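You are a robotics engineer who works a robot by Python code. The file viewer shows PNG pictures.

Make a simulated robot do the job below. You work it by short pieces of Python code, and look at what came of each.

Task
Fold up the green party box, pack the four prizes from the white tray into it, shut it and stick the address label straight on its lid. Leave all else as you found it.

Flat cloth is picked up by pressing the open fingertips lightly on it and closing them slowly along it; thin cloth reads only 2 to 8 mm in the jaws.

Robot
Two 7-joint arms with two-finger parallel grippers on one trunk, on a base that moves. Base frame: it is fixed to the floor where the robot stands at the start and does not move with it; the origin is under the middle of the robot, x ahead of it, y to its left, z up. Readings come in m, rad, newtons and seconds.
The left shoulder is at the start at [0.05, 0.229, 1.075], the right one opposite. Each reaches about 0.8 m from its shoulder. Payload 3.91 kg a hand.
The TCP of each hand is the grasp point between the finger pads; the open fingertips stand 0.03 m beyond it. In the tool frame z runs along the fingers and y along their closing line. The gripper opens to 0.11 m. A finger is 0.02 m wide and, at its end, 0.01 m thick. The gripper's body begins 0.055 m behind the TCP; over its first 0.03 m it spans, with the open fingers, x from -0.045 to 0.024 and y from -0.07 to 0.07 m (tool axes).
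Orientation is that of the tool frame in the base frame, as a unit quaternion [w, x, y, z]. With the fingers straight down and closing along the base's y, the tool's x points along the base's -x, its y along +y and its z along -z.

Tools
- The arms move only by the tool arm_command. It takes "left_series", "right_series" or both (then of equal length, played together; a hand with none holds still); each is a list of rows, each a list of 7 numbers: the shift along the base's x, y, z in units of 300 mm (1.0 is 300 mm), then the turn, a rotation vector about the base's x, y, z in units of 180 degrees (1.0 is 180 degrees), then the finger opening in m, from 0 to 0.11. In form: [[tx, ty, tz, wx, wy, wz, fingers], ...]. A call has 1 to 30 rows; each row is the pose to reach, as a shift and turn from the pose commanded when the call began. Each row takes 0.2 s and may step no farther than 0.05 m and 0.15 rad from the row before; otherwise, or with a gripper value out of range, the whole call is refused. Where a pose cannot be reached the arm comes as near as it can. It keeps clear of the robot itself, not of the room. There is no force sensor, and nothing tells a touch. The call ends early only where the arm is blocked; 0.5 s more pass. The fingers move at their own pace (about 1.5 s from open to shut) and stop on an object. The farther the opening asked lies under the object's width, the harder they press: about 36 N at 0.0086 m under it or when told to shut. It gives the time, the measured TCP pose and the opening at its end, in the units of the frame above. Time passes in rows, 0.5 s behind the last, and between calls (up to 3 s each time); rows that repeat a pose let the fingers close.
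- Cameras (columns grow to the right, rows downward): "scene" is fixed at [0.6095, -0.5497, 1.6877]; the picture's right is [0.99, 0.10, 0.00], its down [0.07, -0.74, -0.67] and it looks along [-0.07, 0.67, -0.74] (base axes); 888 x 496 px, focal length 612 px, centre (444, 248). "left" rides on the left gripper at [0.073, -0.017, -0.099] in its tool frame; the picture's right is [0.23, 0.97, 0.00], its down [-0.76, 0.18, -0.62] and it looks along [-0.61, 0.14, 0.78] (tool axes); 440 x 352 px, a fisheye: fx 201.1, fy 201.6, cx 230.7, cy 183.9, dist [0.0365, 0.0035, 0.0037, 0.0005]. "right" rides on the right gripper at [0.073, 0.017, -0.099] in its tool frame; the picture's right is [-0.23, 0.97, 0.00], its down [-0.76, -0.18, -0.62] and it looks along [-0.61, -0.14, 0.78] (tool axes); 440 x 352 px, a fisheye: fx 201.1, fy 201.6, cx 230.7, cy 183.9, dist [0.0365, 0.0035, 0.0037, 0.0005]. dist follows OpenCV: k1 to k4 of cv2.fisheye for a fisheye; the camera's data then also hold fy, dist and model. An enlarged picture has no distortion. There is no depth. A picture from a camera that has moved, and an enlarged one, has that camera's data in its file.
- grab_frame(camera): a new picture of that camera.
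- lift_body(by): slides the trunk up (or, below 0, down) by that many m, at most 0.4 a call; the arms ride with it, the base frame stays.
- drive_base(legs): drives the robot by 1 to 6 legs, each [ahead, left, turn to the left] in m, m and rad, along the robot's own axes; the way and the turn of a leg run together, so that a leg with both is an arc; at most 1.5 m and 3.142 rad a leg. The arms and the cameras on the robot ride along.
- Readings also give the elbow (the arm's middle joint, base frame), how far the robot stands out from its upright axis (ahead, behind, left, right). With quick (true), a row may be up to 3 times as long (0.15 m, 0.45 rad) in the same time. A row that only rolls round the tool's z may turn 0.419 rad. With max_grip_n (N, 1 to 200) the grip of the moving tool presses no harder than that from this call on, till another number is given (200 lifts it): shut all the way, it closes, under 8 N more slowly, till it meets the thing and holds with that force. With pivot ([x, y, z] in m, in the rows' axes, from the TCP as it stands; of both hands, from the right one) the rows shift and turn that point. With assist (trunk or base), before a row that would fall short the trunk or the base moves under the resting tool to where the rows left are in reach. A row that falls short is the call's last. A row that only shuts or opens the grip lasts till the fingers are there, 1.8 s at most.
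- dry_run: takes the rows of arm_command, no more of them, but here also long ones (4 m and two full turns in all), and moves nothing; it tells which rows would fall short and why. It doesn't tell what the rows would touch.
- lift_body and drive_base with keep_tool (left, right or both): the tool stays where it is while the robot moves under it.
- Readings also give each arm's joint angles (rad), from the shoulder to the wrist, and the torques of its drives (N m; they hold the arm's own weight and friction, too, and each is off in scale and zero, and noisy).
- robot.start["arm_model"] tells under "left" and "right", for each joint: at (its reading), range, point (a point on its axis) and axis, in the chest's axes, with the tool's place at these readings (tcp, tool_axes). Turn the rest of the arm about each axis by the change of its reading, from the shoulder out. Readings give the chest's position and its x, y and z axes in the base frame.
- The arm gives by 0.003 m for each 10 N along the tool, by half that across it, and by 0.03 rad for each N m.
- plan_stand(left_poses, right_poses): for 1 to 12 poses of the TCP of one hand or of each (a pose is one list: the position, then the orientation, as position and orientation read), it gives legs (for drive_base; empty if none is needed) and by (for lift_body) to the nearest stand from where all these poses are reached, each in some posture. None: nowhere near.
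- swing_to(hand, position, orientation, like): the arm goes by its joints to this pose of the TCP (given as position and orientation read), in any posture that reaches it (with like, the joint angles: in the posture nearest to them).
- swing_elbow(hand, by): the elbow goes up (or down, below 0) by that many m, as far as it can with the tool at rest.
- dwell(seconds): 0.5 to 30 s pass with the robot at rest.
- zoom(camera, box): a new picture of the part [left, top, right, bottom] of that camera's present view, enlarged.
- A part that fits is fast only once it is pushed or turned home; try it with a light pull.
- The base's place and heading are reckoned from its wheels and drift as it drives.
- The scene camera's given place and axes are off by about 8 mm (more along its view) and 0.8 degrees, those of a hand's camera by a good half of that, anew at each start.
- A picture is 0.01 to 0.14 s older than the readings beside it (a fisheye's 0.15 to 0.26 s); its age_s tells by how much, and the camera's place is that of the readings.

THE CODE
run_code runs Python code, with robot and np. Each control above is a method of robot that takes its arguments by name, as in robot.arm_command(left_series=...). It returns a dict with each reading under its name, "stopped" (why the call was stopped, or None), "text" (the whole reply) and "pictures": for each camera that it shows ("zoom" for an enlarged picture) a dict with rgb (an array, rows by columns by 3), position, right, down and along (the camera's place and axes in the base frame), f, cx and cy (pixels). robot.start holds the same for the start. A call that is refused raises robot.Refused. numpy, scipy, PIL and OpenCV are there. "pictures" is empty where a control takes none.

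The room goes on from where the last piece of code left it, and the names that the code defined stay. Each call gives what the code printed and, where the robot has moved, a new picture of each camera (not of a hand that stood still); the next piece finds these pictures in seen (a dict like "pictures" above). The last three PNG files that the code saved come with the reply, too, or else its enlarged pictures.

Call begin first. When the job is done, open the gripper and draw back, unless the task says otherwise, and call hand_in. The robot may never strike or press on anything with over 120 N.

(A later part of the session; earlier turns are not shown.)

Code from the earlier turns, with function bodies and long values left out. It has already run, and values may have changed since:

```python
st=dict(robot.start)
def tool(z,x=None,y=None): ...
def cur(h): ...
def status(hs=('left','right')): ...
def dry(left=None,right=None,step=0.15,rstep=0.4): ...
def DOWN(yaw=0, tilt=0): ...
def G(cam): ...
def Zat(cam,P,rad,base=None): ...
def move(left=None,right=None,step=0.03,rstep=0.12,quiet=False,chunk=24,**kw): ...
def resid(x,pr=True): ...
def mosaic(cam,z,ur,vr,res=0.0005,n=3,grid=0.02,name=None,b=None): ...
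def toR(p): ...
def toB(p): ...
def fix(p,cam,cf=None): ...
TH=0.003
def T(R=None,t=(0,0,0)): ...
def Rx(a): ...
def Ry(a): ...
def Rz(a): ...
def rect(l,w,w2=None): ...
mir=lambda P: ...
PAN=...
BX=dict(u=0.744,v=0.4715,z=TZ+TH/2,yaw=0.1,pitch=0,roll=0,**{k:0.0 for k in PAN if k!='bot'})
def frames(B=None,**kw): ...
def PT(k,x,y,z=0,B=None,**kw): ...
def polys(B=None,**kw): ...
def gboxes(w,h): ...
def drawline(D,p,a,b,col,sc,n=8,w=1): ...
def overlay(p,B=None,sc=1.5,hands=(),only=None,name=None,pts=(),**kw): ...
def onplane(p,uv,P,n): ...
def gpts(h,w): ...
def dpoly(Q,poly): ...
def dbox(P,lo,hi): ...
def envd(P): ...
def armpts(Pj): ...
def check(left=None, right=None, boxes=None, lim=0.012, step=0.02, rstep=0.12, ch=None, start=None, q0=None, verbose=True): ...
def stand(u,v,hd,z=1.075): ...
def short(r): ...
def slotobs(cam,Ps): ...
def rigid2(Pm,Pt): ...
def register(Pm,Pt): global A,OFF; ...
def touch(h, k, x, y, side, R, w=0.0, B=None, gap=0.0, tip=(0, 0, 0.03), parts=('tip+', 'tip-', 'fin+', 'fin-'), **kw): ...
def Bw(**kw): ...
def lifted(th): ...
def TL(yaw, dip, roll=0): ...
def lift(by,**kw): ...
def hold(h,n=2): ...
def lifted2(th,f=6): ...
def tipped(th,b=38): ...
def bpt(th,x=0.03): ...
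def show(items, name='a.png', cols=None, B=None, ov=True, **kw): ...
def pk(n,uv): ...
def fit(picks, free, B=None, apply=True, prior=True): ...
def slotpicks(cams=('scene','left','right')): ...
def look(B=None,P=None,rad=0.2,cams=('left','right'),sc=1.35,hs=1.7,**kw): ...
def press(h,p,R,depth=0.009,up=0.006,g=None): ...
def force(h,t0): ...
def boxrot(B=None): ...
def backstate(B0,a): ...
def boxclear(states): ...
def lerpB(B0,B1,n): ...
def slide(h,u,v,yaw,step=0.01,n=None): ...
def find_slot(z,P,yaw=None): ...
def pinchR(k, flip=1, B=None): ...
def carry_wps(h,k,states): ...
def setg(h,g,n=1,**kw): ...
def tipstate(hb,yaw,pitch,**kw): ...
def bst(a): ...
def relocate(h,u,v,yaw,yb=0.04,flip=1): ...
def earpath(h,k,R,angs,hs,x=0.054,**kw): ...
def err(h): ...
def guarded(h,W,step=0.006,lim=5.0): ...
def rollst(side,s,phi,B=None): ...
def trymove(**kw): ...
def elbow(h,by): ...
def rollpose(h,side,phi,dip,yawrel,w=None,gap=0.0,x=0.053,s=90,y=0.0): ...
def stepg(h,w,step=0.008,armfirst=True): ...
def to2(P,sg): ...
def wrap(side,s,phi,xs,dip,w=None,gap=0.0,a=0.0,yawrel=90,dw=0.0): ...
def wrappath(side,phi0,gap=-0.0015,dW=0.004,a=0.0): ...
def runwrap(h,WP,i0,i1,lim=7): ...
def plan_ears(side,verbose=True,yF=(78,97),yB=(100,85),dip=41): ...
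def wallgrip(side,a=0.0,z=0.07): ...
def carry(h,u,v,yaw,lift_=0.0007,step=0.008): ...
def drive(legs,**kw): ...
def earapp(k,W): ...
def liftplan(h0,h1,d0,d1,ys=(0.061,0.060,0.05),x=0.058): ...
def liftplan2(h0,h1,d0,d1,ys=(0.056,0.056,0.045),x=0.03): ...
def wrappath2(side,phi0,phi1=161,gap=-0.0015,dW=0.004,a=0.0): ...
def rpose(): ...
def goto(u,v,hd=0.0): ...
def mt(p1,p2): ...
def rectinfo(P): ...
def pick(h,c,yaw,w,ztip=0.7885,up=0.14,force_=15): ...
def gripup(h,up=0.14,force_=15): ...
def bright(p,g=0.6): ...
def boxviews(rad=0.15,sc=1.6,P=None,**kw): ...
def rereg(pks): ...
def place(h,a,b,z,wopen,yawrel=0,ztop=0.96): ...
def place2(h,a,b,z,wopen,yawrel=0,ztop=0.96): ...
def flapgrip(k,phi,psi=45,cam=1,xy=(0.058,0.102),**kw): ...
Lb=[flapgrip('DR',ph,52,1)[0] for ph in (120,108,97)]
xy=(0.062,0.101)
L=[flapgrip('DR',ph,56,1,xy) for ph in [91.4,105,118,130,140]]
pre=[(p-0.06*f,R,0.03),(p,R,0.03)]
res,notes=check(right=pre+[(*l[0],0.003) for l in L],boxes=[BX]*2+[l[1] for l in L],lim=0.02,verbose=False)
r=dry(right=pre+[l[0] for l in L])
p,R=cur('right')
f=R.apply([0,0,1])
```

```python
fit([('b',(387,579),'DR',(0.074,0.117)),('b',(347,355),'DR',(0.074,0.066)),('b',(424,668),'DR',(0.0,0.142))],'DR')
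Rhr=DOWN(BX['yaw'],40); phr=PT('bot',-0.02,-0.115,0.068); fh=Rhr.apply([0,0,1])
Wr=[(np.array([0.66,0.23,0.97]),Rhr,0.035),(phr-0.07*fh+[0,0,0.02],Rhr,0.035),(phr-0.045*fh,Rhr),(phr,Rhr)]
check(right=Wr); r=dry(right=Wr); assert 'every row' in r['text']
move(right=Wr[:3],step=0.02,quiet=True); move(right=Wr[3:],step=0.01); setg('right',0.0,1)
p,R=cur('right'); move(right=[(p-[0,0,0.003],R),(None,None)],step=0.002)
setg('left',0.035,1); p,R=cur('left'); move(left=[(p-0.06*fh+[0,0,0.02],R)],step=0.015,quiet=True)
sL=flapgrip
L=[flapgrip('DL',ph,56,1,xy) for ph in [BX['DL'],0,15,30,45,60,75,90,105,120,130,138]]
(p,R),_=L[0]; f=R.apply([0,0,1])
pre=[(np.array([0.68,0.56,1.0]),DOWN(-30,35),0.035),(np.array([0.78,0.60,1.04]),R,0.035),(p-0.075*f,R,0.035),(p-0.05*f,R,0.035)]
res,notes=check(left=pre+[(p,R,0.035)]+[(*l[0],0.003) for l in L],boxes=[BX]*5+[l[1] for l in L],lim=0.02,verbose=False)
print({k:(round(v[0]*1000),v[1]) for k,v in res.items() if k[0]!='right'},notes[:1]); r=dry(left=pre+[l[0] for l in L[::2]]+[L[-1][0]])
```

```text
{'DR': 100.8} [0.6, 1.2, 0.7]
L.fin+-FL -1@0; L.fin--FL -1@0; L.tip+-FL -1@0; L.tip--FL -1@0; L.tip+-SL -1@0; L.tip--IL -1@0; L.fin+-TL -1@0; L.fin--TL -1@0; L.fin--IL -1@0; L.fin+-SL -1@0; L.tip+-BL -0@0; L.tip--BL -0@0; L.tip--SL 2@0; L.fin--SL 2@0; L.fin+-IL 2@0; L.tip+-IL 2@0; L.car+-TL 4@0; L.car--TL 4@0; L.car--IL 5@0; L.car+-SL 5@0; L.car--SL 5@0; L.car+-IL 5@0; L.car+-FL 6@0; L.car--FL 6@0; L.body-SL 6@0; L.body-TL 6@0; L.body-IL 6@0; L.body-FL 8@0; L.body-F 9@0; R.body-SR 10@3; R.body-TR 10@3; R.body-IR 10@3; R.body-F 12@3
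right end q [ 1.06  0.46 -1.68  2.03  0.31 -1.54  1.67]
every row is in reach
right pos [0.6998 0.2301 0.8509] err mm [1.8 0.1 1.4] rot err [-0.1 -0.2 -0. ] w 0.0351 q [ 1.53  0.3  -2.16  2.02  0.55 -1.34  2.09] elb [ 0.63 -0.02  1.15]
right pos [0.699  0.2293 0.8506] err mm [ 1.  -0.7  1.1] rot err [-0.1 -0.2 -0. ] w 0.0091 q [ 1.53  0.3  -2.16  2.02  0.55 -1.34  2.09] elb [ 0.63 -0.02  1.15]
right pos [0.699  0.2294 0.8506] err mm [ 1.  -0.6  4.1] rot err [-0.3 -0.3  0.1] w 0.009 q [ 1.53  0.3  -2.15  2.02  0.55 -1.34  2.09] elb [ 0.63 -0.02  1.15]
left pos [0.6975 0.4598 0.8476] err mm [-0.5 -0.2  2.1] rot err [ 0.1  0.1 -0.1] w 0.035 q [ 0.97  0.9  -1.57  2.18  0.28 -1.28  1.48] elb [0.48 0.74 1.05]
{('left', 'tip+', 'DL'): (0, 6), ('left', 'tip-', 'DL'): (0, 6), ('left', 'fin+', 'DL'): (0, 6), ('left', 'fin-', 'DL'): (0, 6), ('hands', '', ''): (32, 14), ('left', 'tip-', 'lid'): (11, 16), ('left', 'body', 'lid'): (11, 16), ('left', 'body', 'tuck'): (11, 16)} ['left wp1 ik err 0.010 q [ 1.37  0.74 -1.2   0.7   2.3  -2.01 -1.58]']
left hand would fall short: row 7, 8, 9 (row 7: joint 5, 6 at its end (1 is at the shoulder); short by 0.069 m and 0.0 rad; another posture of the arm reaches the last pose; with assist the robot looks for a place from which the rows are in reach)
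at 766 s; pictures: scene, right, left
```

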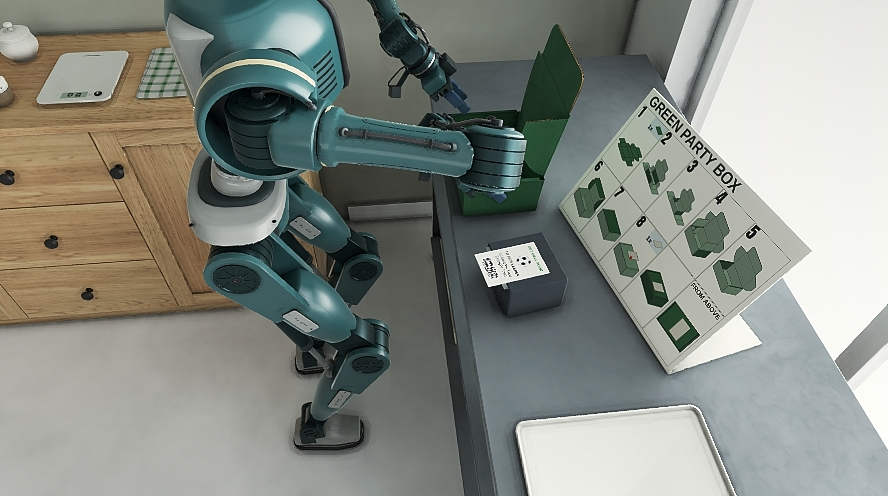

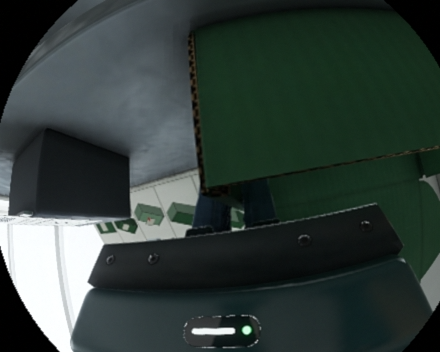

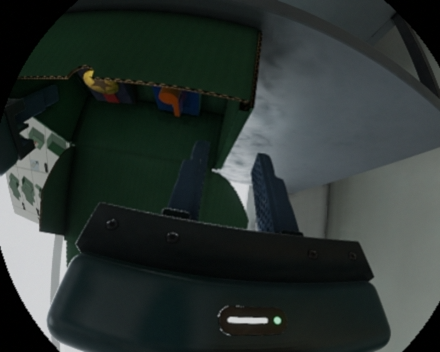

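```python
for ph0,w0 in ((0,0.07),(10,0.09)):
    L=[flapgrip('DL',ph,54,1,xy) for ph in [ph0,15,30,45,60,75,90,105,120,130,138]]
    (p,R),_=L[0]; f=R.apply([0,0,1])
    pre=[(np.array([0.68,0.54,0.98]),DOWN(-30,35),w0),(p-0.06*f+[-0.03,0,0],R,w0),(p-0.06*f,R,w0)]
    res,notes=check(left=pre+[(p,R,w0)]+[(*l[0],0.003) for l in L],boxes=[BX]*4+[l[1] for l in L],lim=0.02,verbose=False)
    print({k:(round(v[0]*1000),v[1]) for k,v in res.items() if k[0]!='right'},notes[:1]); r=dry(left=pre+[l[0] for l in L[::2]])
```

```text
{('left', 'tip+', 'DL'): (0, 7), ('left', 'fin+', 'DL'): (0, 7), ('left', 'tip-', 'DL'): (0, 7), ('left', 'fin-', 'DL'): (0, 7), ('hands', '', ''): (36, 12), ('left', 'tip-', 'lid'): (11, 14), ('left', 'body', 'lid'): (10, 14), ('left', 'body', 'tuck'): (10, 14)} []
every row is in reach
{('left', 'tip+', 'DL'): (0, 7), ('left', 'fin+', 'DL'): (0, 7), ('left', 'tip-', 'DL'): (0, 7), ('left', 'fin-', 'DL'): (0, 7), ('hands', '', ''): (36, 12), ('left', 'tip-', 'lid'): (11, 14), ('left', 'body', 'lid'): (10, 14), ('left', 'body', 'tuck'): (10, 14)} []
every row is in reach
at 766 s; pictures: scene
```

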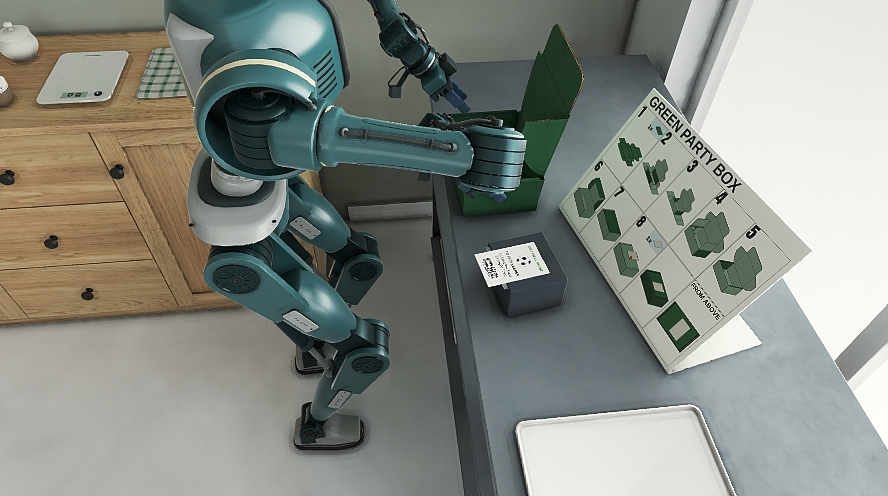

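```python
w0=0.07
L=[flapgrip('DL',ph,54,1,xy) for ph in [0,15,30,45,60,75,90,105,120,130,138]]
(p,R),_=L[0]; f=R.apply([0,0,1])
pre=[(np.array([0.68,0.54,0.98]),DOWN(-30,35),w0),(p-0.06*f+[-0.03,0,0],R,w0),(p-0.06*f,R,w0)]
move(left=pre,step=0.025); move(left=[(p,R)],step=0.01); hold('left',1); i1=bright(G('left'))
for w in (0.05,0.03,0.015,0.0): setg('left',w,1,quiet=True)
print(st['left_grip_width'],err('left'))
ok=guarded('left',[l[0] for l in L[1:7]],step=0.006,lim=8); BX['DL']=90
status()
show([(i1,1.7),(bright(G('left')),1.7)],'b.png',ov=False)
show([(bright(Zat('scene',PT('lid',0.05,0),0.17),0.7),1.3)],'a.png',only=['DL','lid','tuck','SR'])
```

```text
left pos [0.8329 0.5645 0.997 ] err mm [3.4 1.4 0.5] rot err [-0.1  0.1 -0.1] w 0.07 q [ 1.33  0.72 -1.25  0.76  2.28 -1.68 -1.42] elb [0.56 0.7  1.12]
left pos [0.8214 0.5154 0.9643] err mm [-0.6  0.9  2.3] rot err [-0.1  0.1 -0.1] w 0.07 q [ 1.26  0.73 -1.3   0.94  2.31 -1.51 -1.36] elb [0.55 0.7  1.1 ]
left pos [0.8233 0.5139 0.9636] err mm [ 1.3 -0.6  1.6] rot err [ 0.   0.1 -0.2] w 0.07 q [ 1.26  0.73 -1.3   0.94  2.31 -1.5  -1.36] elb [0.55 0.7  1.1 ]
0.0021 2.247390443628917
2.0 1.8 2.2 2.4 1.7 2.8 
left pos [0.7623 0.4515 0.9776] err mm [ 0.9 -1.   2.5] rot err [-0.  -0.4  0.1] w 0.0021 q [ 1.38  0.87 -1.54  2.14  0.69 -1.34  1.36] elb [0.53 0.73 1.13]
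right pos [0.6993 0.2298 0.8492] err mm [ 1.3 -0.2  2.7] rot err [-0.1 -0.5 -0.1] w 0.009 q [ 1.53  0.3  -2.15  2.02  0.55 -1.35  2.1 ] elb [ 0.63 -0.02  1.15]
at 782 s; pictures: scene, left, b.png, a.png
```

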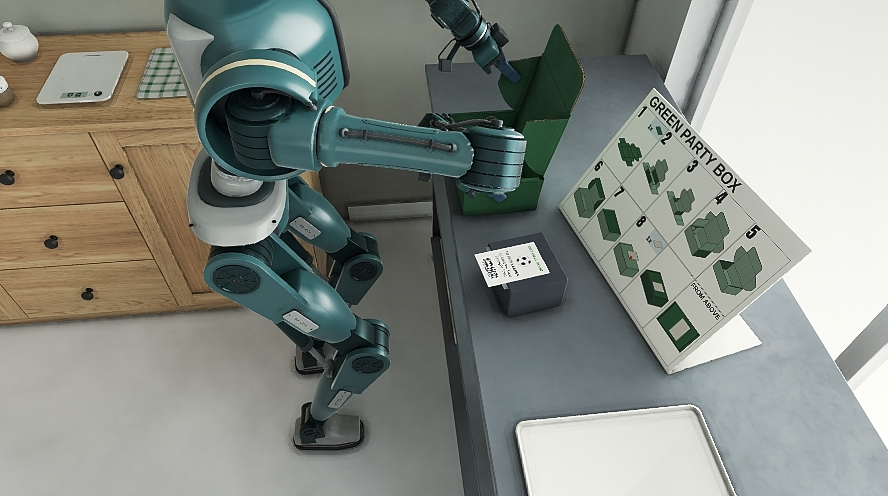

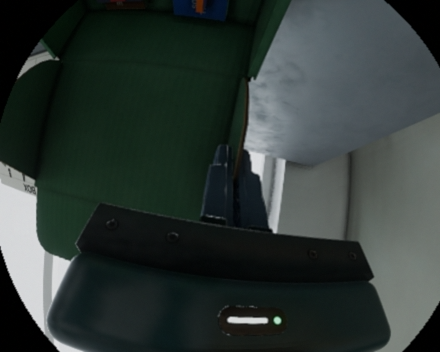

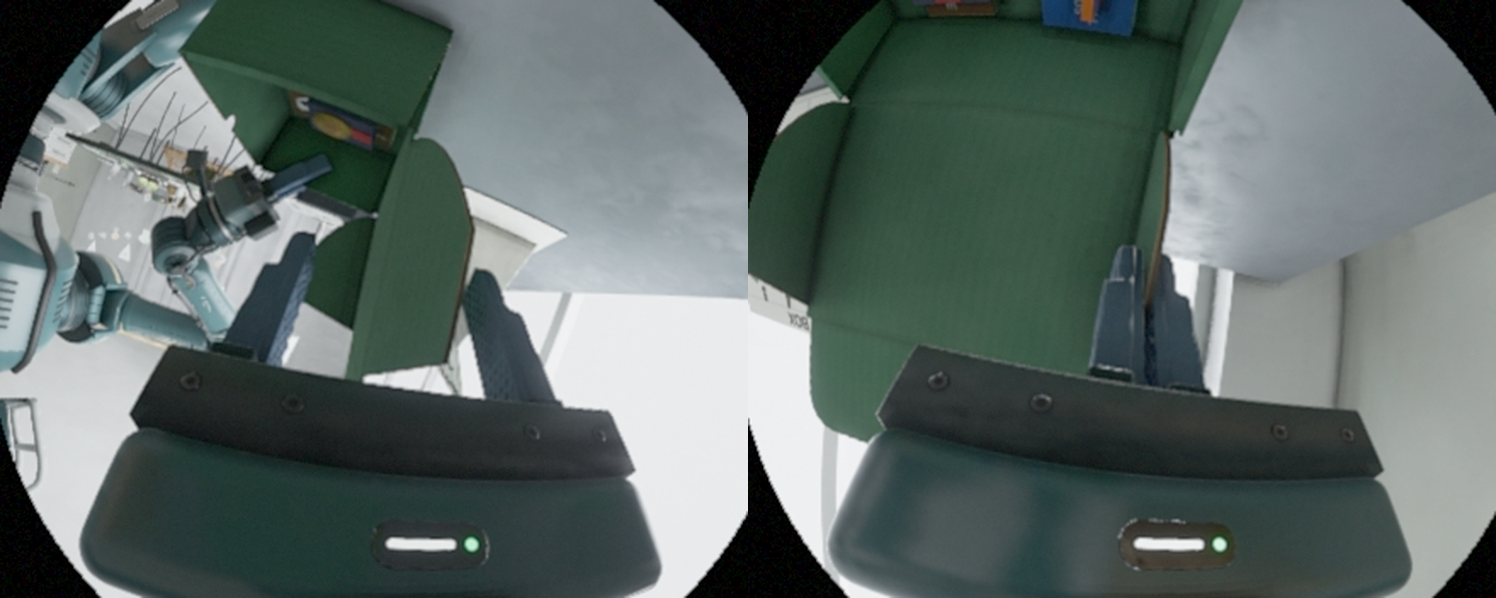

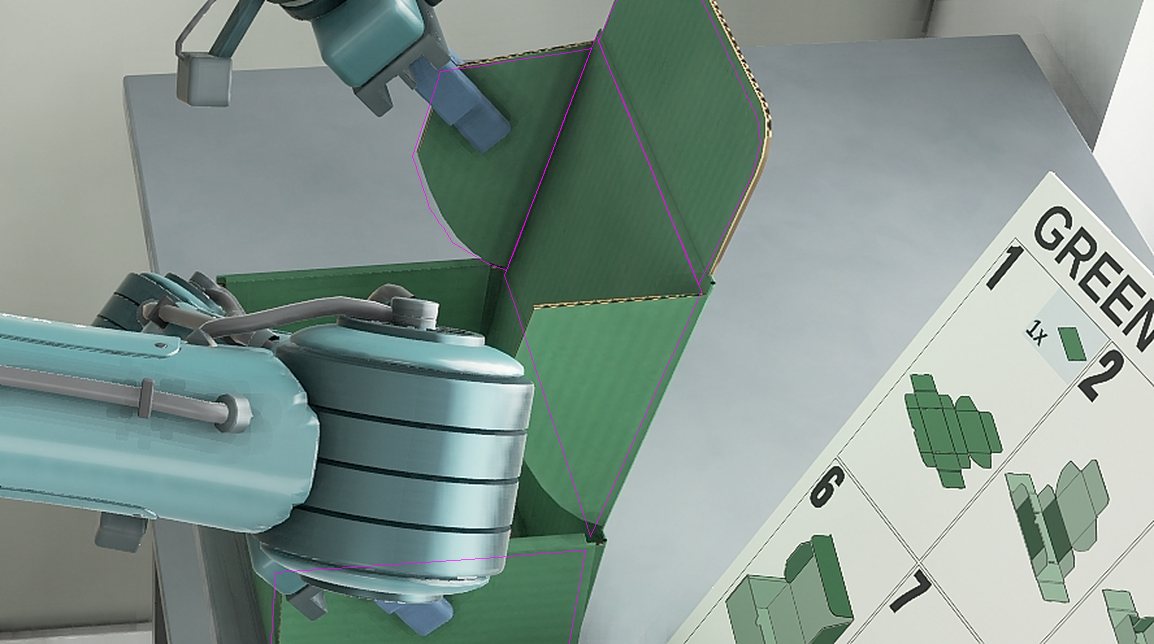

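```python
ok=guarded('left',[l[0] for l in L[7:]],step=0.006,lim=8); hold('left',2)
move(left=[flapgrip('DL',ph,54,1,xy)[0] for ph in (125,112,100)],step=0.006); setg('left',0.04,1)
p,R=cur('left'); f=R.apply([0,0,1]); move(left=[(p-0.065*f,R)],step=0.015); hold('left',1)
BX['DL']=97
show([(bright(Zat('left',PT('DL',0.04,-0.07),0.08)),1.6)],'b.png',only=['DL','lid','tuck','F','IL'])
```

```text
2.8 2.0 1.2 1.9 
left pos [0.7812 0.407  0.9726] err mm [-0.2  0.5  1.8] rot err [ 0.1 -0.7 -0.2] w 0.0021 q [ 1.5   0.28 -1.69  1.64  0.87 -1.98  2.02] elb [0.62 0.58 1.14]
left pos [0.7632 0.4408 0.9764] err mm [ 0.9 -1.   1.5] rot err [-0.  -0.6 -0.2] w 0.0021 q [ 1.59  0.72 -1.81  2.1   0.71 -1.43  1.66] elb [0.56 0.7  1.18]
left pos [0.7626 0.4399 0.9766] err mm [ 0.3 -1.8  1.7] rot err [-0.  -0.1 -0.2] w 0.0402 q [ 1.58  0.72 -1.81  2.1   0.72 -1.43  1.66] elb [0.56 0.7  1.18]
left pos [0.7191 0.4346 1.0252] err mm [-0.7  2.   2. ] rot err [-0.  -0.1 -0.2] w 0.0402 q [ 1.66  0.74 -1.72  2.27  0.84 -1.58  1.7 ] elb [0.56 0.71 1.2 ]
left pos [0.7193 0.4347 1.0251] err mm [-0.5  2.1  1.9] rot err [-0.  -0.1 -0.2] w 0.0402 q [ 1.66  0.74 -1.72  2.27  0.84 -1.58  1.7 ] elb [0.56 0.71 1.2 ]
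at 791 s; pictures: scene, left, b.png
```

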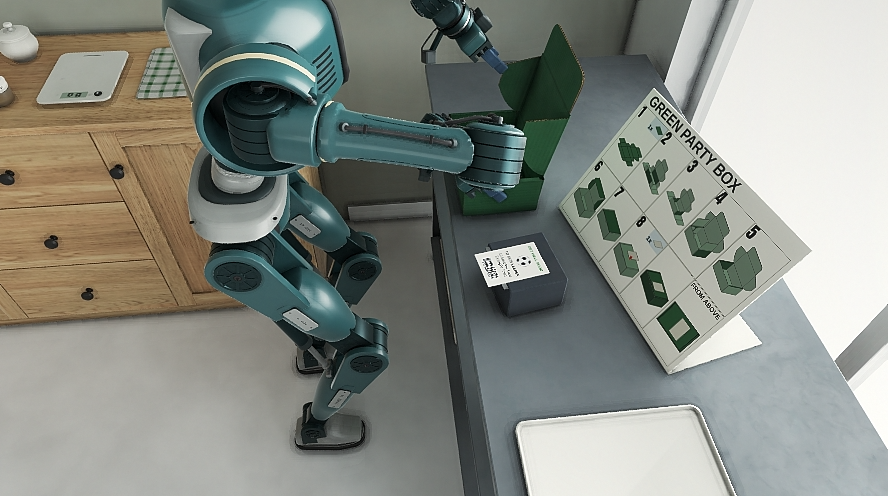

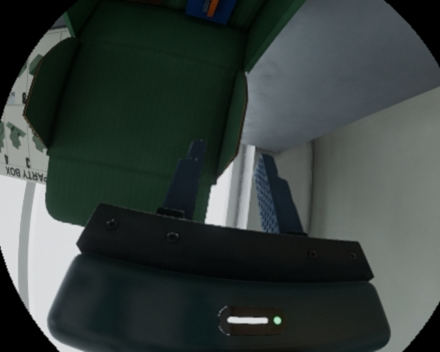

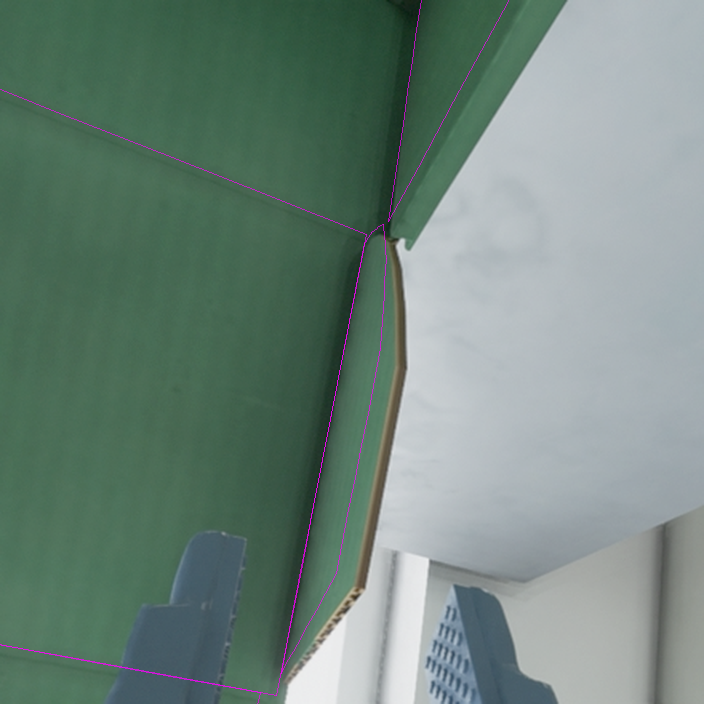

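```python
fit([('b',(362,589),'DL',(0.074,-0.117)),('b',(402,369),'DL',(0.074,-0.066)),('b',(287,681),'DL',(0.0,-0.142))],'DL lid v',apply=False)
fit([('b',(362,589),'DL',(0.074,-0.117)),('b',(402,369),'DL',(0.074,-0.066)),('b',(287,681),'DL',(0.0,-0.142))],'DL lid')
def tuckgrip(th,psi=0,cam=1,x=0.062,y=0.0,side=1,**kw):
    # psi: lean of the tool toward the crease direction; side +1: hand to the left
    B=Bw(tuck=th,**kw); F=frames(B)['tuck']; ex=F[:3,0]; ey=frames()['bot'][:3,1]*side
    s,c=np.sin(np.radians(psi)),np.cos(np.radians(psi))
    R=tool(-c*ex-s*ey,x=cam*(c*ey-s*ex)); return (F[:3,3]+x*ex+y*ey,R),B
for psi,y in ((0,0.0),(30,0.04),(45,0.07)):
  for cam in (1,-1):
    L=[tuckgrip(th,psi,cam,y=y) for th in [BX['tuck'],20,40,60,80,100]]
    (p,R),_=L[0]; f=R.apply([0,0,1]); pre=[(np.array([0.72,0.47,1.13]),R,0.035),(p-0.06*f,R,0.035),(p,R,0.035)]
    print(psi,y,cam)
    res,notes=check(left=pre+[(*l[0],0.003) for l in L],boxes=[BX]*3+[l[1] for l in L],lim=0.02,verbose=False)
    print({k:(round(v[0]*1000),v[1]) for k,v in res.items() if k[0]!='right' and k[2]!='tuck'},notes[:1]); r=dry(left=pre+[l[0] for l in L])
```

```text
{'DL': 94.2, 'lid': -9.7, 'v': 0.3483} [0.6, 0.7, 2.3]
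{'DL': 91.7, 'lid': -9.6} [0.5, 0.8, 3.9]
0 0.0 1
{('hands', '', ''): (5, 8)} ['left wp1 ik err 0.009 q [ 1.79 -0.25 -1.63  0.03  1.77 -2.01 -1.29]']
left hand would fall short: row 7, 8 (row 7: joint 6 at its end (1 is at the shoulder); short by 0.032 m and 0.0 rad; another posture of the arm reaches the last pose; with assist the robot looks for a place from which the rows are in reach)
0 0.0 -1
{('hands', '', ''): (4, 8)} ['left wp1 ik err 0.009 q [ 1.79 -0.25 -1.65  0.03  1.78 -2.01  1.85]']
left hand would fall short: row 7, 8 (row 7: joint 6 at its end (1 is at the shoulder); short by 0.03 m and 0.0 rad; another posture of the arm reaches the last pose; with assist the robot looks for a place from which the rows are in reach)
30 0.04 1
{('left', 'body', 'DL'): (17, 8)} []
every row is in reach
30 0.04 -1
{('left', 'pod', 'DL'): (13, 8), ('left', 'body', 'DL'): (17, 8)} []
every row is in reach
45 0.07 1
{('left', 'fin-', 'DL'): (2, 8), ('left', 'car-', 'DL'): (4, 8), ('left', 'body', 'DL'): (11, 8), ('left', 'fin+', 'DL'): (19, 8), ('left', 'car+', 'DL'): (20, 8)} []
every row is in reach
45 0.07 -1
{('left', 'fin+', 'DL'): (2, 8), ('left', 'car+', 'DL'): (4, 8), ('left', 'body', 'DL'): (11, 8), ('left', 'fin-', 'DL'): (19, 8), ('left', 'car-', 'DL'): (20, 8)} []
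every row is in reach
at 791 s; pictures: scene
```

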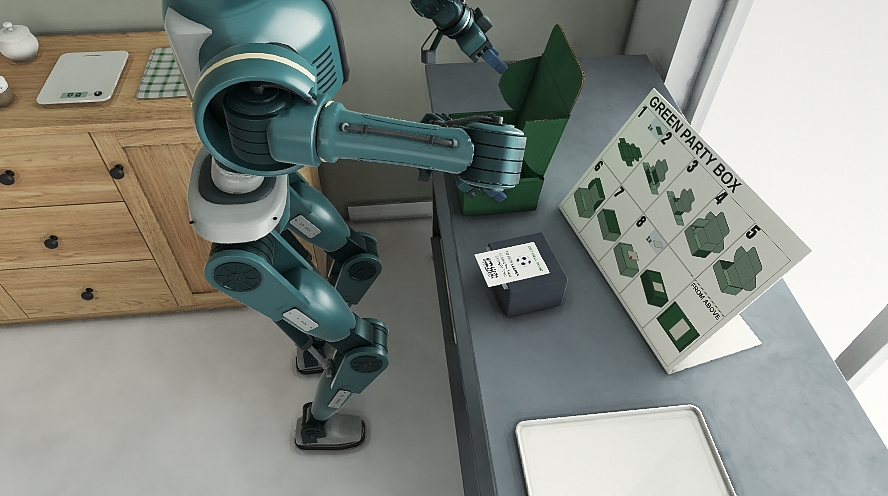

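```python
BX['DL']=92.5; BX['lid']=-9.0
L=[flapgrip('DL',ph,55,1,xy) for ph in [92.5,105,118,128,138]]
(p,R),_=L[0]; f=R.apply([0,0,1]); pre=[(p-0.06*f,R,0.03),(p,R,0.03)]
move(left=pre,step=0.012); setg('left',0.0,1)
ok=guarded('left',[l[0] for l in L[1:]],step=0.006,lim=8); hold('left',2)
move(left=[flapgrip('DL',ph,55,1,xy)[0] for ph in (125,112,100)],step=0.006); setg('left',0.04,1)
p,R=cur('left'); f=R.apply([0,0,1]); move(left=[(p-0.065*f,R)],step=0.015); hold('left',1)
BX['DL']=97
show([(bright(Zat('left',PT('DL',0.04,-0.07),0.08)),1.6)],'b.png',only=['DL','lid','tuck','F','IL'])
show([(bright(Zat('scene',PT('lid',0.12,0),0.13),0.7),1.3)],'a.png',only=['DL','DR','lid','tuck','SR'])
```

```text
left pos [0.7642 0.4513 0.9781] err mm [1.3 1.5 2.5] rot err [-0.  -0.4  0.1] w 0.0301 q [ 1.57  0.82 -1.79  2.13  0.7  -1.29  1.52] elb [0.54 0.72 1.18]
left pos [0.762  0.4507 0.9778] err mm [-0.9  0.9  2.2] rot err [-0.  -0.4  0.1] w 0.0022 q [ 1.57  0.82 -1.79  2.13  0.7  -1.29  1.53] elb [0.54 0.72 1.18]
2.3 2.6 1.7 3.0 
left pos [0.7817 0.4066 0.9737] err mm [-1.2  0.1  2.7] rot err [-0.3 -0.9  0.2] w 0.0023 q [ 1.47  0.28 -1.7   1.62  0.84 -1.98  2.02] elb [0.62 0.57 1.15]
left pos [0.7655 0.4411 0.977 ] err mm [ 1.7 -0.6  1.6] rot err [-0.  -0.4  0. ] w 0.0023 q [ 1.54  0.72 -1.75  2.09  0.7  -1.46  1.63] elb [0.56 0.7  1.16]
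left pos [0.7655 0.442  0.9746] err mm [ 1.7  0.3 -0.8] rot err [-0.1 -0.2  0.1] w 0.0401 q [ 1.54  0.72 -1.75  2.09  0.7  -1.46  1.63] elb [0.56 0.7  1.17]
left pos [0.7214 0.4318 1.0241] err mm [ 0.4 -0.7  0.6] rot err [-0.2 -0.2  0.1] w 0.0401 q [ 1.74  0.72 -1.78  2.26  0.87 -1.56  1.73] elb [0.56 0.7  1.21]
left pos [0.7216 0.4317 1.0238] err mm [ 0.6 -0.8  0.3] rot err [-0.2 -0.2  0.1] w 0.0401 q [ 1.73  0.72 -1.78  2.26  0.87 -1.56  1.73] elb [0.56 0.7  1.21]
at 803 s; pictures: scene, b.png, a.png
```

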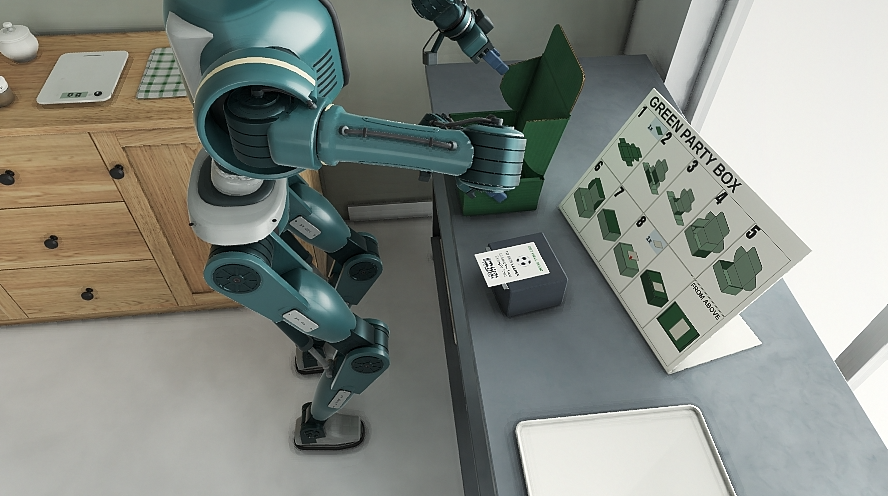

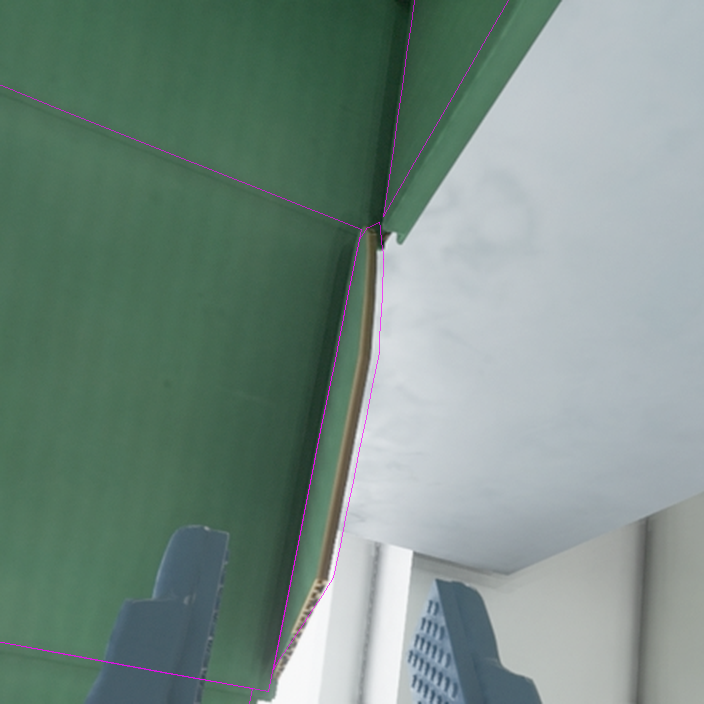

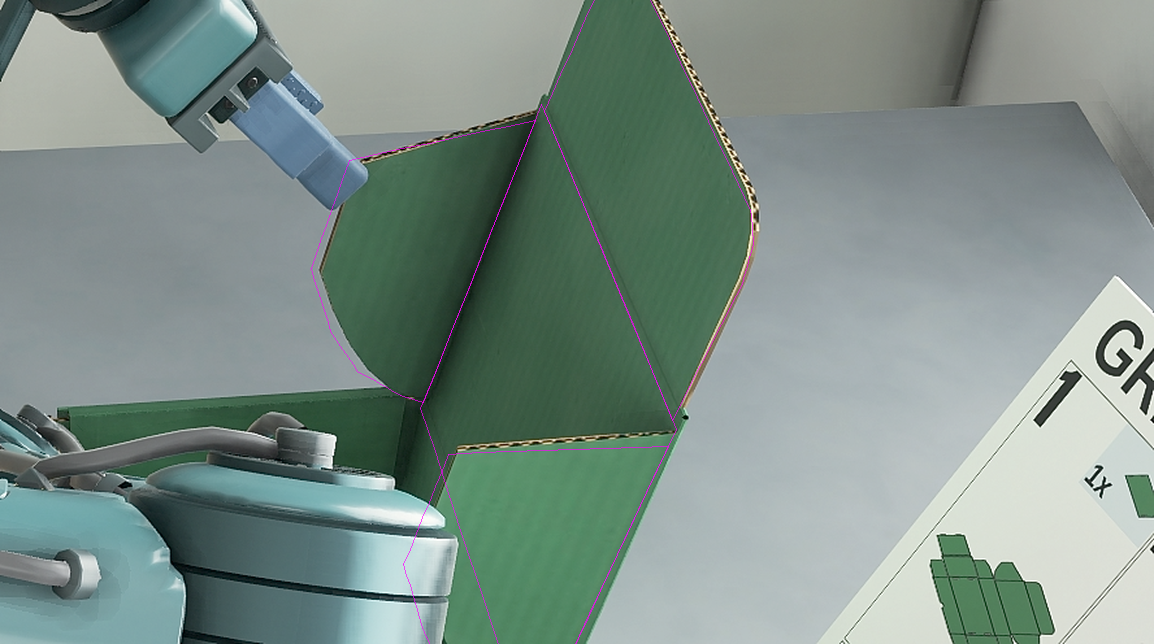

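```python
BX['DL']=99; BX['tuck']=-2
L=[tuckgrip(th,30,1,x=0.064,y=0.04) for th in [BX['tuck'],15,30,45,60,75,88,100]]
(p,R),_=L[0]; f=R.apply([0,0,1]); pre=[(np.array([0.70,0.46,1.08]),cur('left')[1],0.035),(np.array([0.76,0.45,1.14]),R,0.035),(p-0.06*f,R,0.035),(p,R,0.035)]
res,notes=check(left=pre+[(*l[0],0.003) for l in L],boxes=[BX]*4+[l[1] for l in L],lim=0.02,verbose=False)
print({k:(round(v[0]*1000),v[1]) for k,v in res.items() if k[0]!='right'},notes[:1]); r=dry(left=pre+[l[0] for l in L])
assert 'every row' in r['text']
move(left=pre[:3],step=0.02); hold('left',1)
show([(bright(G('left')),2)],'b.png',only=['DL','lid','tuck','F','IL'])
```

```text
{('left', 'tip+', 'tuck'): (0, 5), ('left', 'tip-', 'tuck'): (0, 5), ('left', 'fin+', 'tuck'): (0, 5), ('left', 'fin-', 'tuck'): (0, 5), ('left', 'car+', 'tuck'): (16, 5), ('left', 'car-', 'tuck'): (16, 5), ('left', 'body', 'DL'): (13, 11)} []
every row is in reach
left pos [0.8633 0.4132 1.1214] err mm [-0.7 -1.8  0.4] rot err [-0.1  0.4 -0.4] w 0.035 q [ 1.72  0.25 -1.46  0.53  2.11 -1.82 -1.09] elb [0.62 0.57 1.22]
left pos [0.8637 0.4126 1.1221] err mm [-0.3 -2.4  1.1] rot err [-0.   0.2 -0.2] w 0.035 q [ 1.72  0.25 -1.46  0.53  2.11 -1.82 -1.1 ] elb [0.62 0.57 1.22]
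at 809 s; pictures: scene, left, b.png
```

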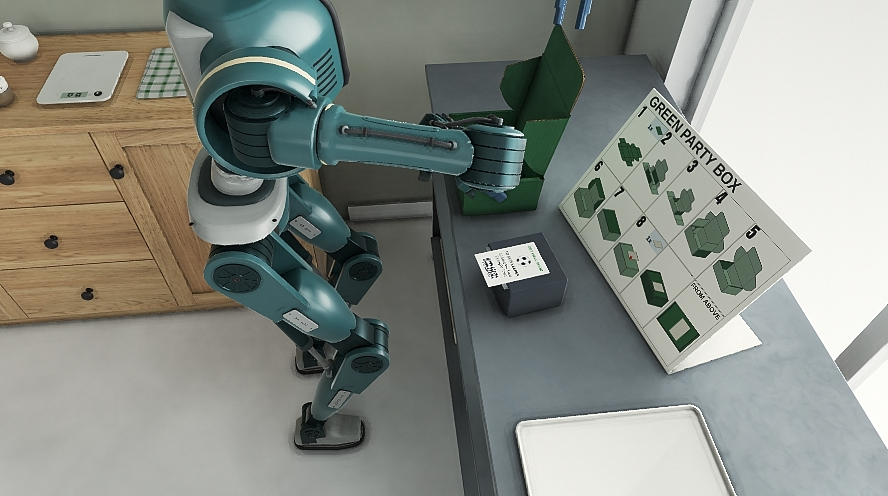

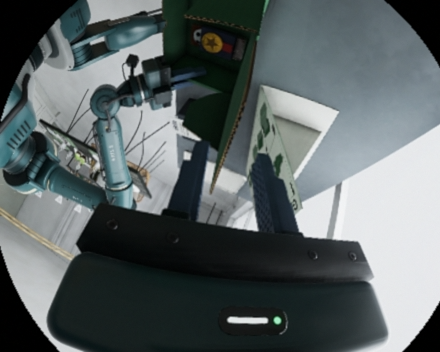

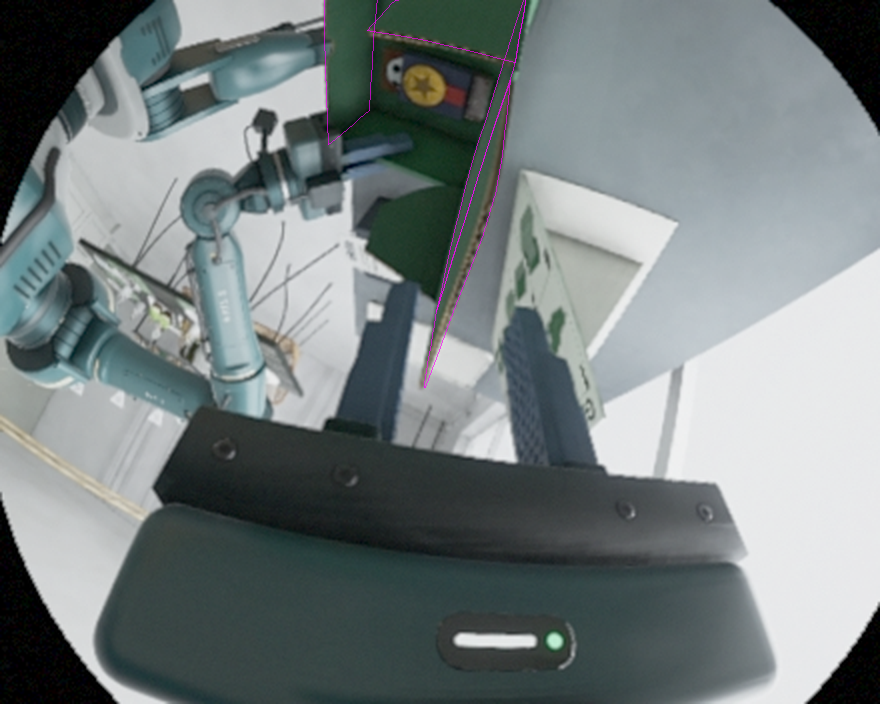

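```python
print(PAN['tuck'][1])
PAN['tuck'][1][0,3]+=0.0012
L=[tuckgrip(th,30,1,x=0.064,y=0.04) for th in [BX['tuck'],15,30,45,60,75,88,100]]
move(left=[L[0][0]],step=0.01); setg('left',0.0,1)
ok=guarded('left',[l[0] for l in L[1:]],step=0.006,lim=8); hold('left',1)
i1=bright(Zat('scene',PT('lid',0.12,0),0.13),0.7)
move(left=[tuckgrip(th,30,1,x=0.064,y=0.04)[0] for th in (85,72,60)],step=0.006); setg('left',0.04,1)
p,R=cur('left'); f=R.apply([0,0,1]); move(left=[(p-0.065*f,R)],step=0.015); hold('left',1)
BX['tuck']=57
show([(i1,0.8)],'c.png',B=Bw(tuck=100),only=['DL','DR','lid','tuck','SR'])
show([(bright(G('left')),2)],'b.png',only=['DL','lid','tuck','F','IL'])
show([(bright(Zat('scene',PT('lid',0.12,0),0.13),0.7),1.3)],'a.png',only=['DL','DR','lid','tuck','SR'])
```

```text
[[1.     0.     0.     0.1495]
 [0.     1.     0.     0.    ]
 [0.     0.     1.     0.    ]
 [0.     0.     0.     1.    ]]
left pos [0.851  0.3827 1.0734] err mm [ 0.1 -2.3  1.4] rot err [-0.1  0.1 -0.2] w 0.035 q [ 1.63  0.32 -1.48  0.78  2.12 -1.66 -1.  ] elb [0.62 0.59 1.19]
left pos [0.8515 0.3828 1.0738] err mm [ 0.6 -2.2  1.8] rot err [-0.1  0.  -0.1] w 0.0022 q [ 1.63  0.32 -1.48  0.78  2.12 -1.66 -1.  ] elb [0.62 0.59 1.19]
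1.8 3.8 2.2 3.0 3.7 1.6 1.9 
left pos [0.7697 0.3853 1.015 ] err mm [-0.7  0.3  1.5] rot err [ 0.1  0.4 -0.3] w 0.0022 q [ 0.84  0.93 -1.32  2.13 -0.55 -0.62  0.07] elb [0.47 0.74 1.06]
left pos [0.7876 0.3836 1.0554] err mm [ 0.1 -1.4  1.6] rot err [-0.2 -0.2 -0.4] w 0.0022 q [ 1.5   0.91 -1.55  2.05  0.97 -0.74 -0.44] elb [0.52 0.75 1.17]
left pos [0.7873 0.3836 1.0556] err mm [-0.2 -1.4  1.8] rot err [ 0.   0.3 -0.2] w 0.04 q [ 1.51  0.91 -1.55  2.05  0.99 -0.75 -0.44] elb [0.52 0.74 1.17]
left pos [0.7448 0.4162 1.0936] err mm [-1.5 -1.3  1.5] rot err [ 0.1  0.3 -0.3] w 0.04 q [ 1.58  1.09 -1.51  2.22  1.12 -0.8  -0.5 ] elb [0.48 0.77 1.19]
left pos [0.7451 0.4163 1.0934] err mm [-1.2 -1.2  1.3] rot err [ 0.1  0.3 -0.3] w 0.04 q [ 1.58  1.09 -1.51  2.22  1.12 -0.8  -0.5 ] elb [0.48 0.77 1.19]
at 823 s; pictures: scene, left, c.png, b.png, a.png
```

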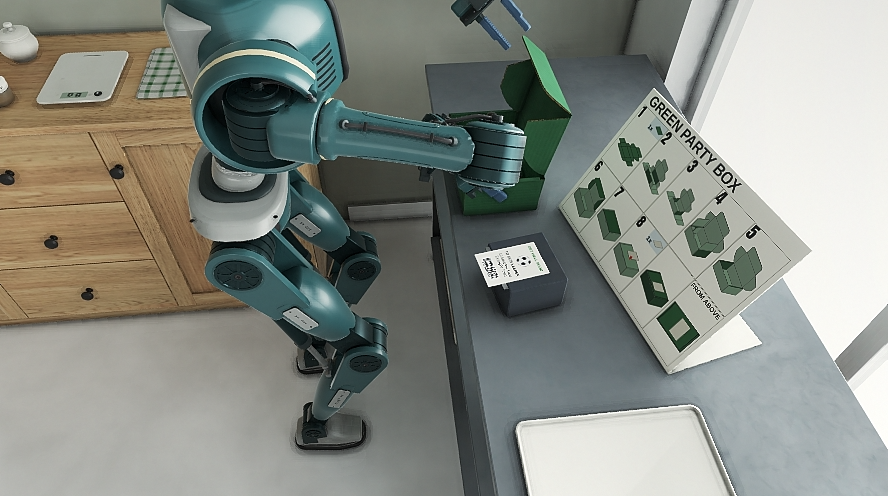

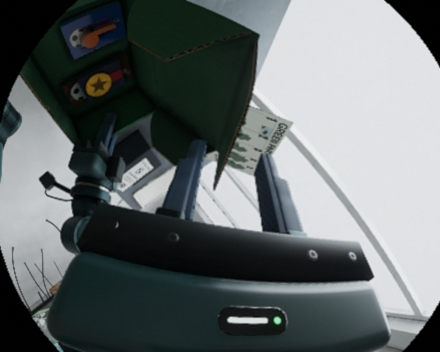

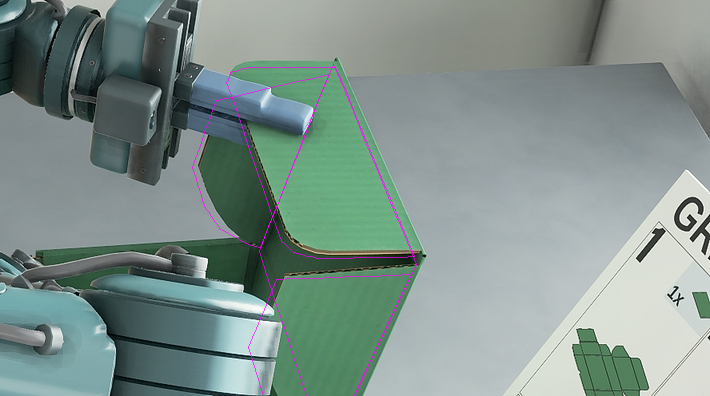

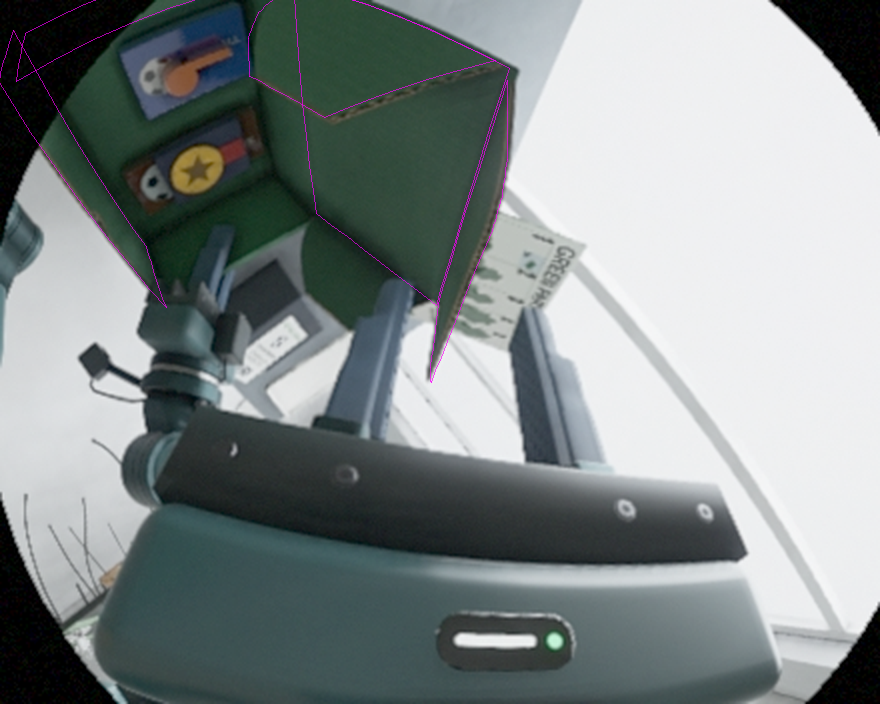

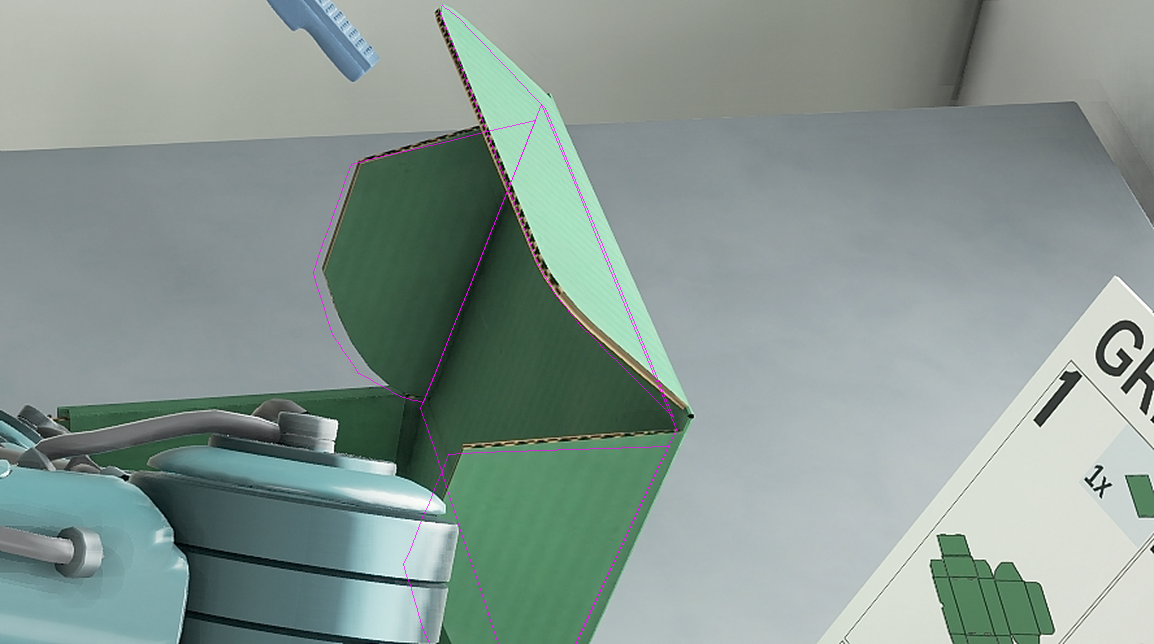

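```python
BX.update(tuck=58,lid=-10); LD_=PAN['tuck'][1][0,3]
PAN['lid'][2][:]=[(LD_ if x>0.1 else x,y) for x,y in PAN['lid'][2]] if isinstance(PAN['lid'][2],list) else np.where(PAN['lid'][2]>0.14,LD_,PAN['lid'][2])
def lidst(al,th,Bb=None):
    Bb=np.interp(al,[90,104],[89.5,86.1]) if Bb is None else Bb
    return Bw(B=Bb,lid=180-al-Bb,tuck=th)
def lidwrap(al,th,dip,xl,w=None,b=0.0,gap=0.0,dw=0.0):
    B=lidst(al,th); F=frames(B); da_=F['bot'][:3,0]; R=TL(BX['yaw'],dip,0); f=R.apply([0,0,1]); c=R.apply([0,1,0]); si=1
    if c@da_>0: c=-c; si=-1      # c: rear finger -> front finger; rear finger is on tool side -si
    Pl=PT('lid',LD_-xl,0,-TH/2-gap,B)+b*F['bot'][:3,1]
    if dip<al:
        n=-F['lid'][:3,2]; E=PT('lid',LD_,0,-TH/2,B); Pl=Pl-c*max(0,-(E-Pl)@c*1.0) if False else Pl+c*((E-Pl)@c)
    Ft=F['tuck']; n=-Ft[:3,2]; wi=((Ft[:3,3]+n*TH/2-Pl)@n)/(c@n); xt=(Pl+c*wi-Ft[:3,3])@Ft[:3,0]
    ww=wi+dw if w is None else w
    return (Pl+c*ww/2-0.03*f,R,float(ww)),B,(round(float(wi),4),round(float(xt),4))
P1=[lidwrap(al,58,dp,xl,0.11) for al,dp,xl in [(104,90,.022),(96,90,.022),(88,91,.023),(80,92,.024),(72,93,.025),(64,94,.025),(56,96,.025),(48,98,.025),(41,100,.025)]]
P2=[lidwrap(40,58,100,xl,w) for xl,w in [(.028,.104),(.031,.098),(.034,.092),(.037,.087)]]
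P3=[]; last=0.087
for th in np.arange(58,104.1,0.5):
    al=np.interp(th,[58,104],[40,37]); dp=np.interp(th,[58,104],[99,71]); r=lidwrap(al,th,dp,np.interp(th,[58,104],[.039,.043]))
    if last-r[0][2]>=0.0033 or th==104: P3.append(r); last=r[0][2]
P4=[lidwrap(al,104,71-(37-al),.043,last) for al in (33,29,26,23,21)]
for P in (P1,P2,P3,P4):
    for w,B,i in P: print(round(180-B['B']-B['lid'],1),B['tuck'],round(w[2],4),i,np.round(w[0],3))
    print()
p,R,g=P1[0][0]
pre=[(np.array([0.76,0.38,1.13]),R,0.11),(p+[0.008,0,0.09],R,0.11),(p+[0.008,0,0],R,0.11)]
res,notes=check(left=pre+[x[0] for x in P1[:5]],boxes=[BX]*3+[x[1] for x in P1[:5]],lim=0.02,verbose=False)
print({k:(round(v[0]*1000),v[1]) for k,v in res.items() if k[0]!='right' or k[2] in('DR','lid','tuck')},notes[:1])
allp=P1[4:]+P2+P3+P4
res,notes=check(left=[x[0] for x in allp],boxes=[x[1] for x in allp],start={'left':allp[0][0],'right':(np.array([0.6,0.1,0.97]),DOWN(0),0.03)},lim=0.02,verbose=False)
print({k:(round(v[0]*1000),v[1]) for k,v in res.items()},notes[:1])
r=dry(left=pre+[x[0] for x in P1[::2]+P3[::2]+P4[-1:]])
```

```text
104.0 58 0.11 (-0.0216, -0.0316) [0.783 0.345 1.018]
96.0 58 0.11 (-0.0291, -0.0377) [0.76  0.345 1.021]
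88.0 58 0.11 (-0.0417, -0.0499) [0.738 0.345 1.022]
80.0 58 0.11 (-0.0616, -0.0718) [0.721 0.345 1.02 ]
72.0 58 0.11 (-0.1148, -0.1272) [0.705 0.345 1.016]
64.0 58 0.11 (-0.6277, -0.6418) [0.689 0.345 1.011]
56.0 58 0.11 (0.1574, 0.1414) [0.675 0.345 1.004]
48.0 58 0.11 (0.0709, 0.0529) [0.662 0.345 0.995]
41.0 58 0.11 (0.0483, 0.0285) [0.653 0.345 0.986]

40.0 58 0.104 (0.0521, 0.0299) [0.657 0.345 0.982]
40.0 58 0.098 (0.0575, 0.0331) [0.662 0.345 0.98 ]
40.0 58 0.092 (0.0629, 0.0363) [0.667 0.345 0.977]
40.0 58 0.087 (0.0683, 0.0395) [0.672 0.345 0.975]

40.0 58.0 0.0744 (0.0744, 0.0444) [0.679 0.345 0.972]
39.0 73.5 0.071 (0.071, 0.0459) [0.675 0.345 0.964]
38.3 84.0 0.0675 (0.0675, 0.0468) [0.674 0.345 0.958]
37.8 92.5 0.0641 (0.0641, 0.0474) [0.673 0.345 0.954]
37.3 100.0 0.0607 (0.0607, 0.0479) [0.673 0.345 0.95 ]
37.0 104.0 0.0587 (0.0587, 0.0482) [0.673 0.345 0.948]

33.0 104 0.0587 (0.0587, 0.0482) [0.667 0.345 0.94 ]
29.0 104 0.0587 (0.0587, 0.0482) [0.662 0.345 0.93 ]
26.0 104 0.0587 (0.0587, 0.0482) [0.659 0.345 0.923]
23.0 104 0.0587 (0.0587, 0.0482) [0.656 0.345 0.916]
21.0 104 0.0587 (0.0587, 0.0482) [0.654 0.345 0.911]

{('left', 'tip+', 'lid'): (0, 6), ('left', 'tip+', 'tuck'): (0, 4), ('left', 'fin+', 'lid'): (3, 5), ('left', 'fin+', 'tuck'): (3, 4), ('left', 'body', 'tuck'): (8, 3), ('left', 'pod', 'tuck'): (14, 3), ('right', 'pod', 'DR'): (6, 7)} []
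{('left', 'tip+', 'lid'): (0, 10), ('left', 'tip+', 'tuck'): (9, 0), ('left', 'fin+', 'lid'): (10, 0), ('left', 'fin+', 'tuck'): (10, 0), ('left', 'tip-', 'tuck'): (-1, 10), ('left', 'fin-', 'tuck'): (18, 19), ('left', 'tip-', 'F'): (1, 19)} []
every row is in reach
at 823 s; pictures: scene
```

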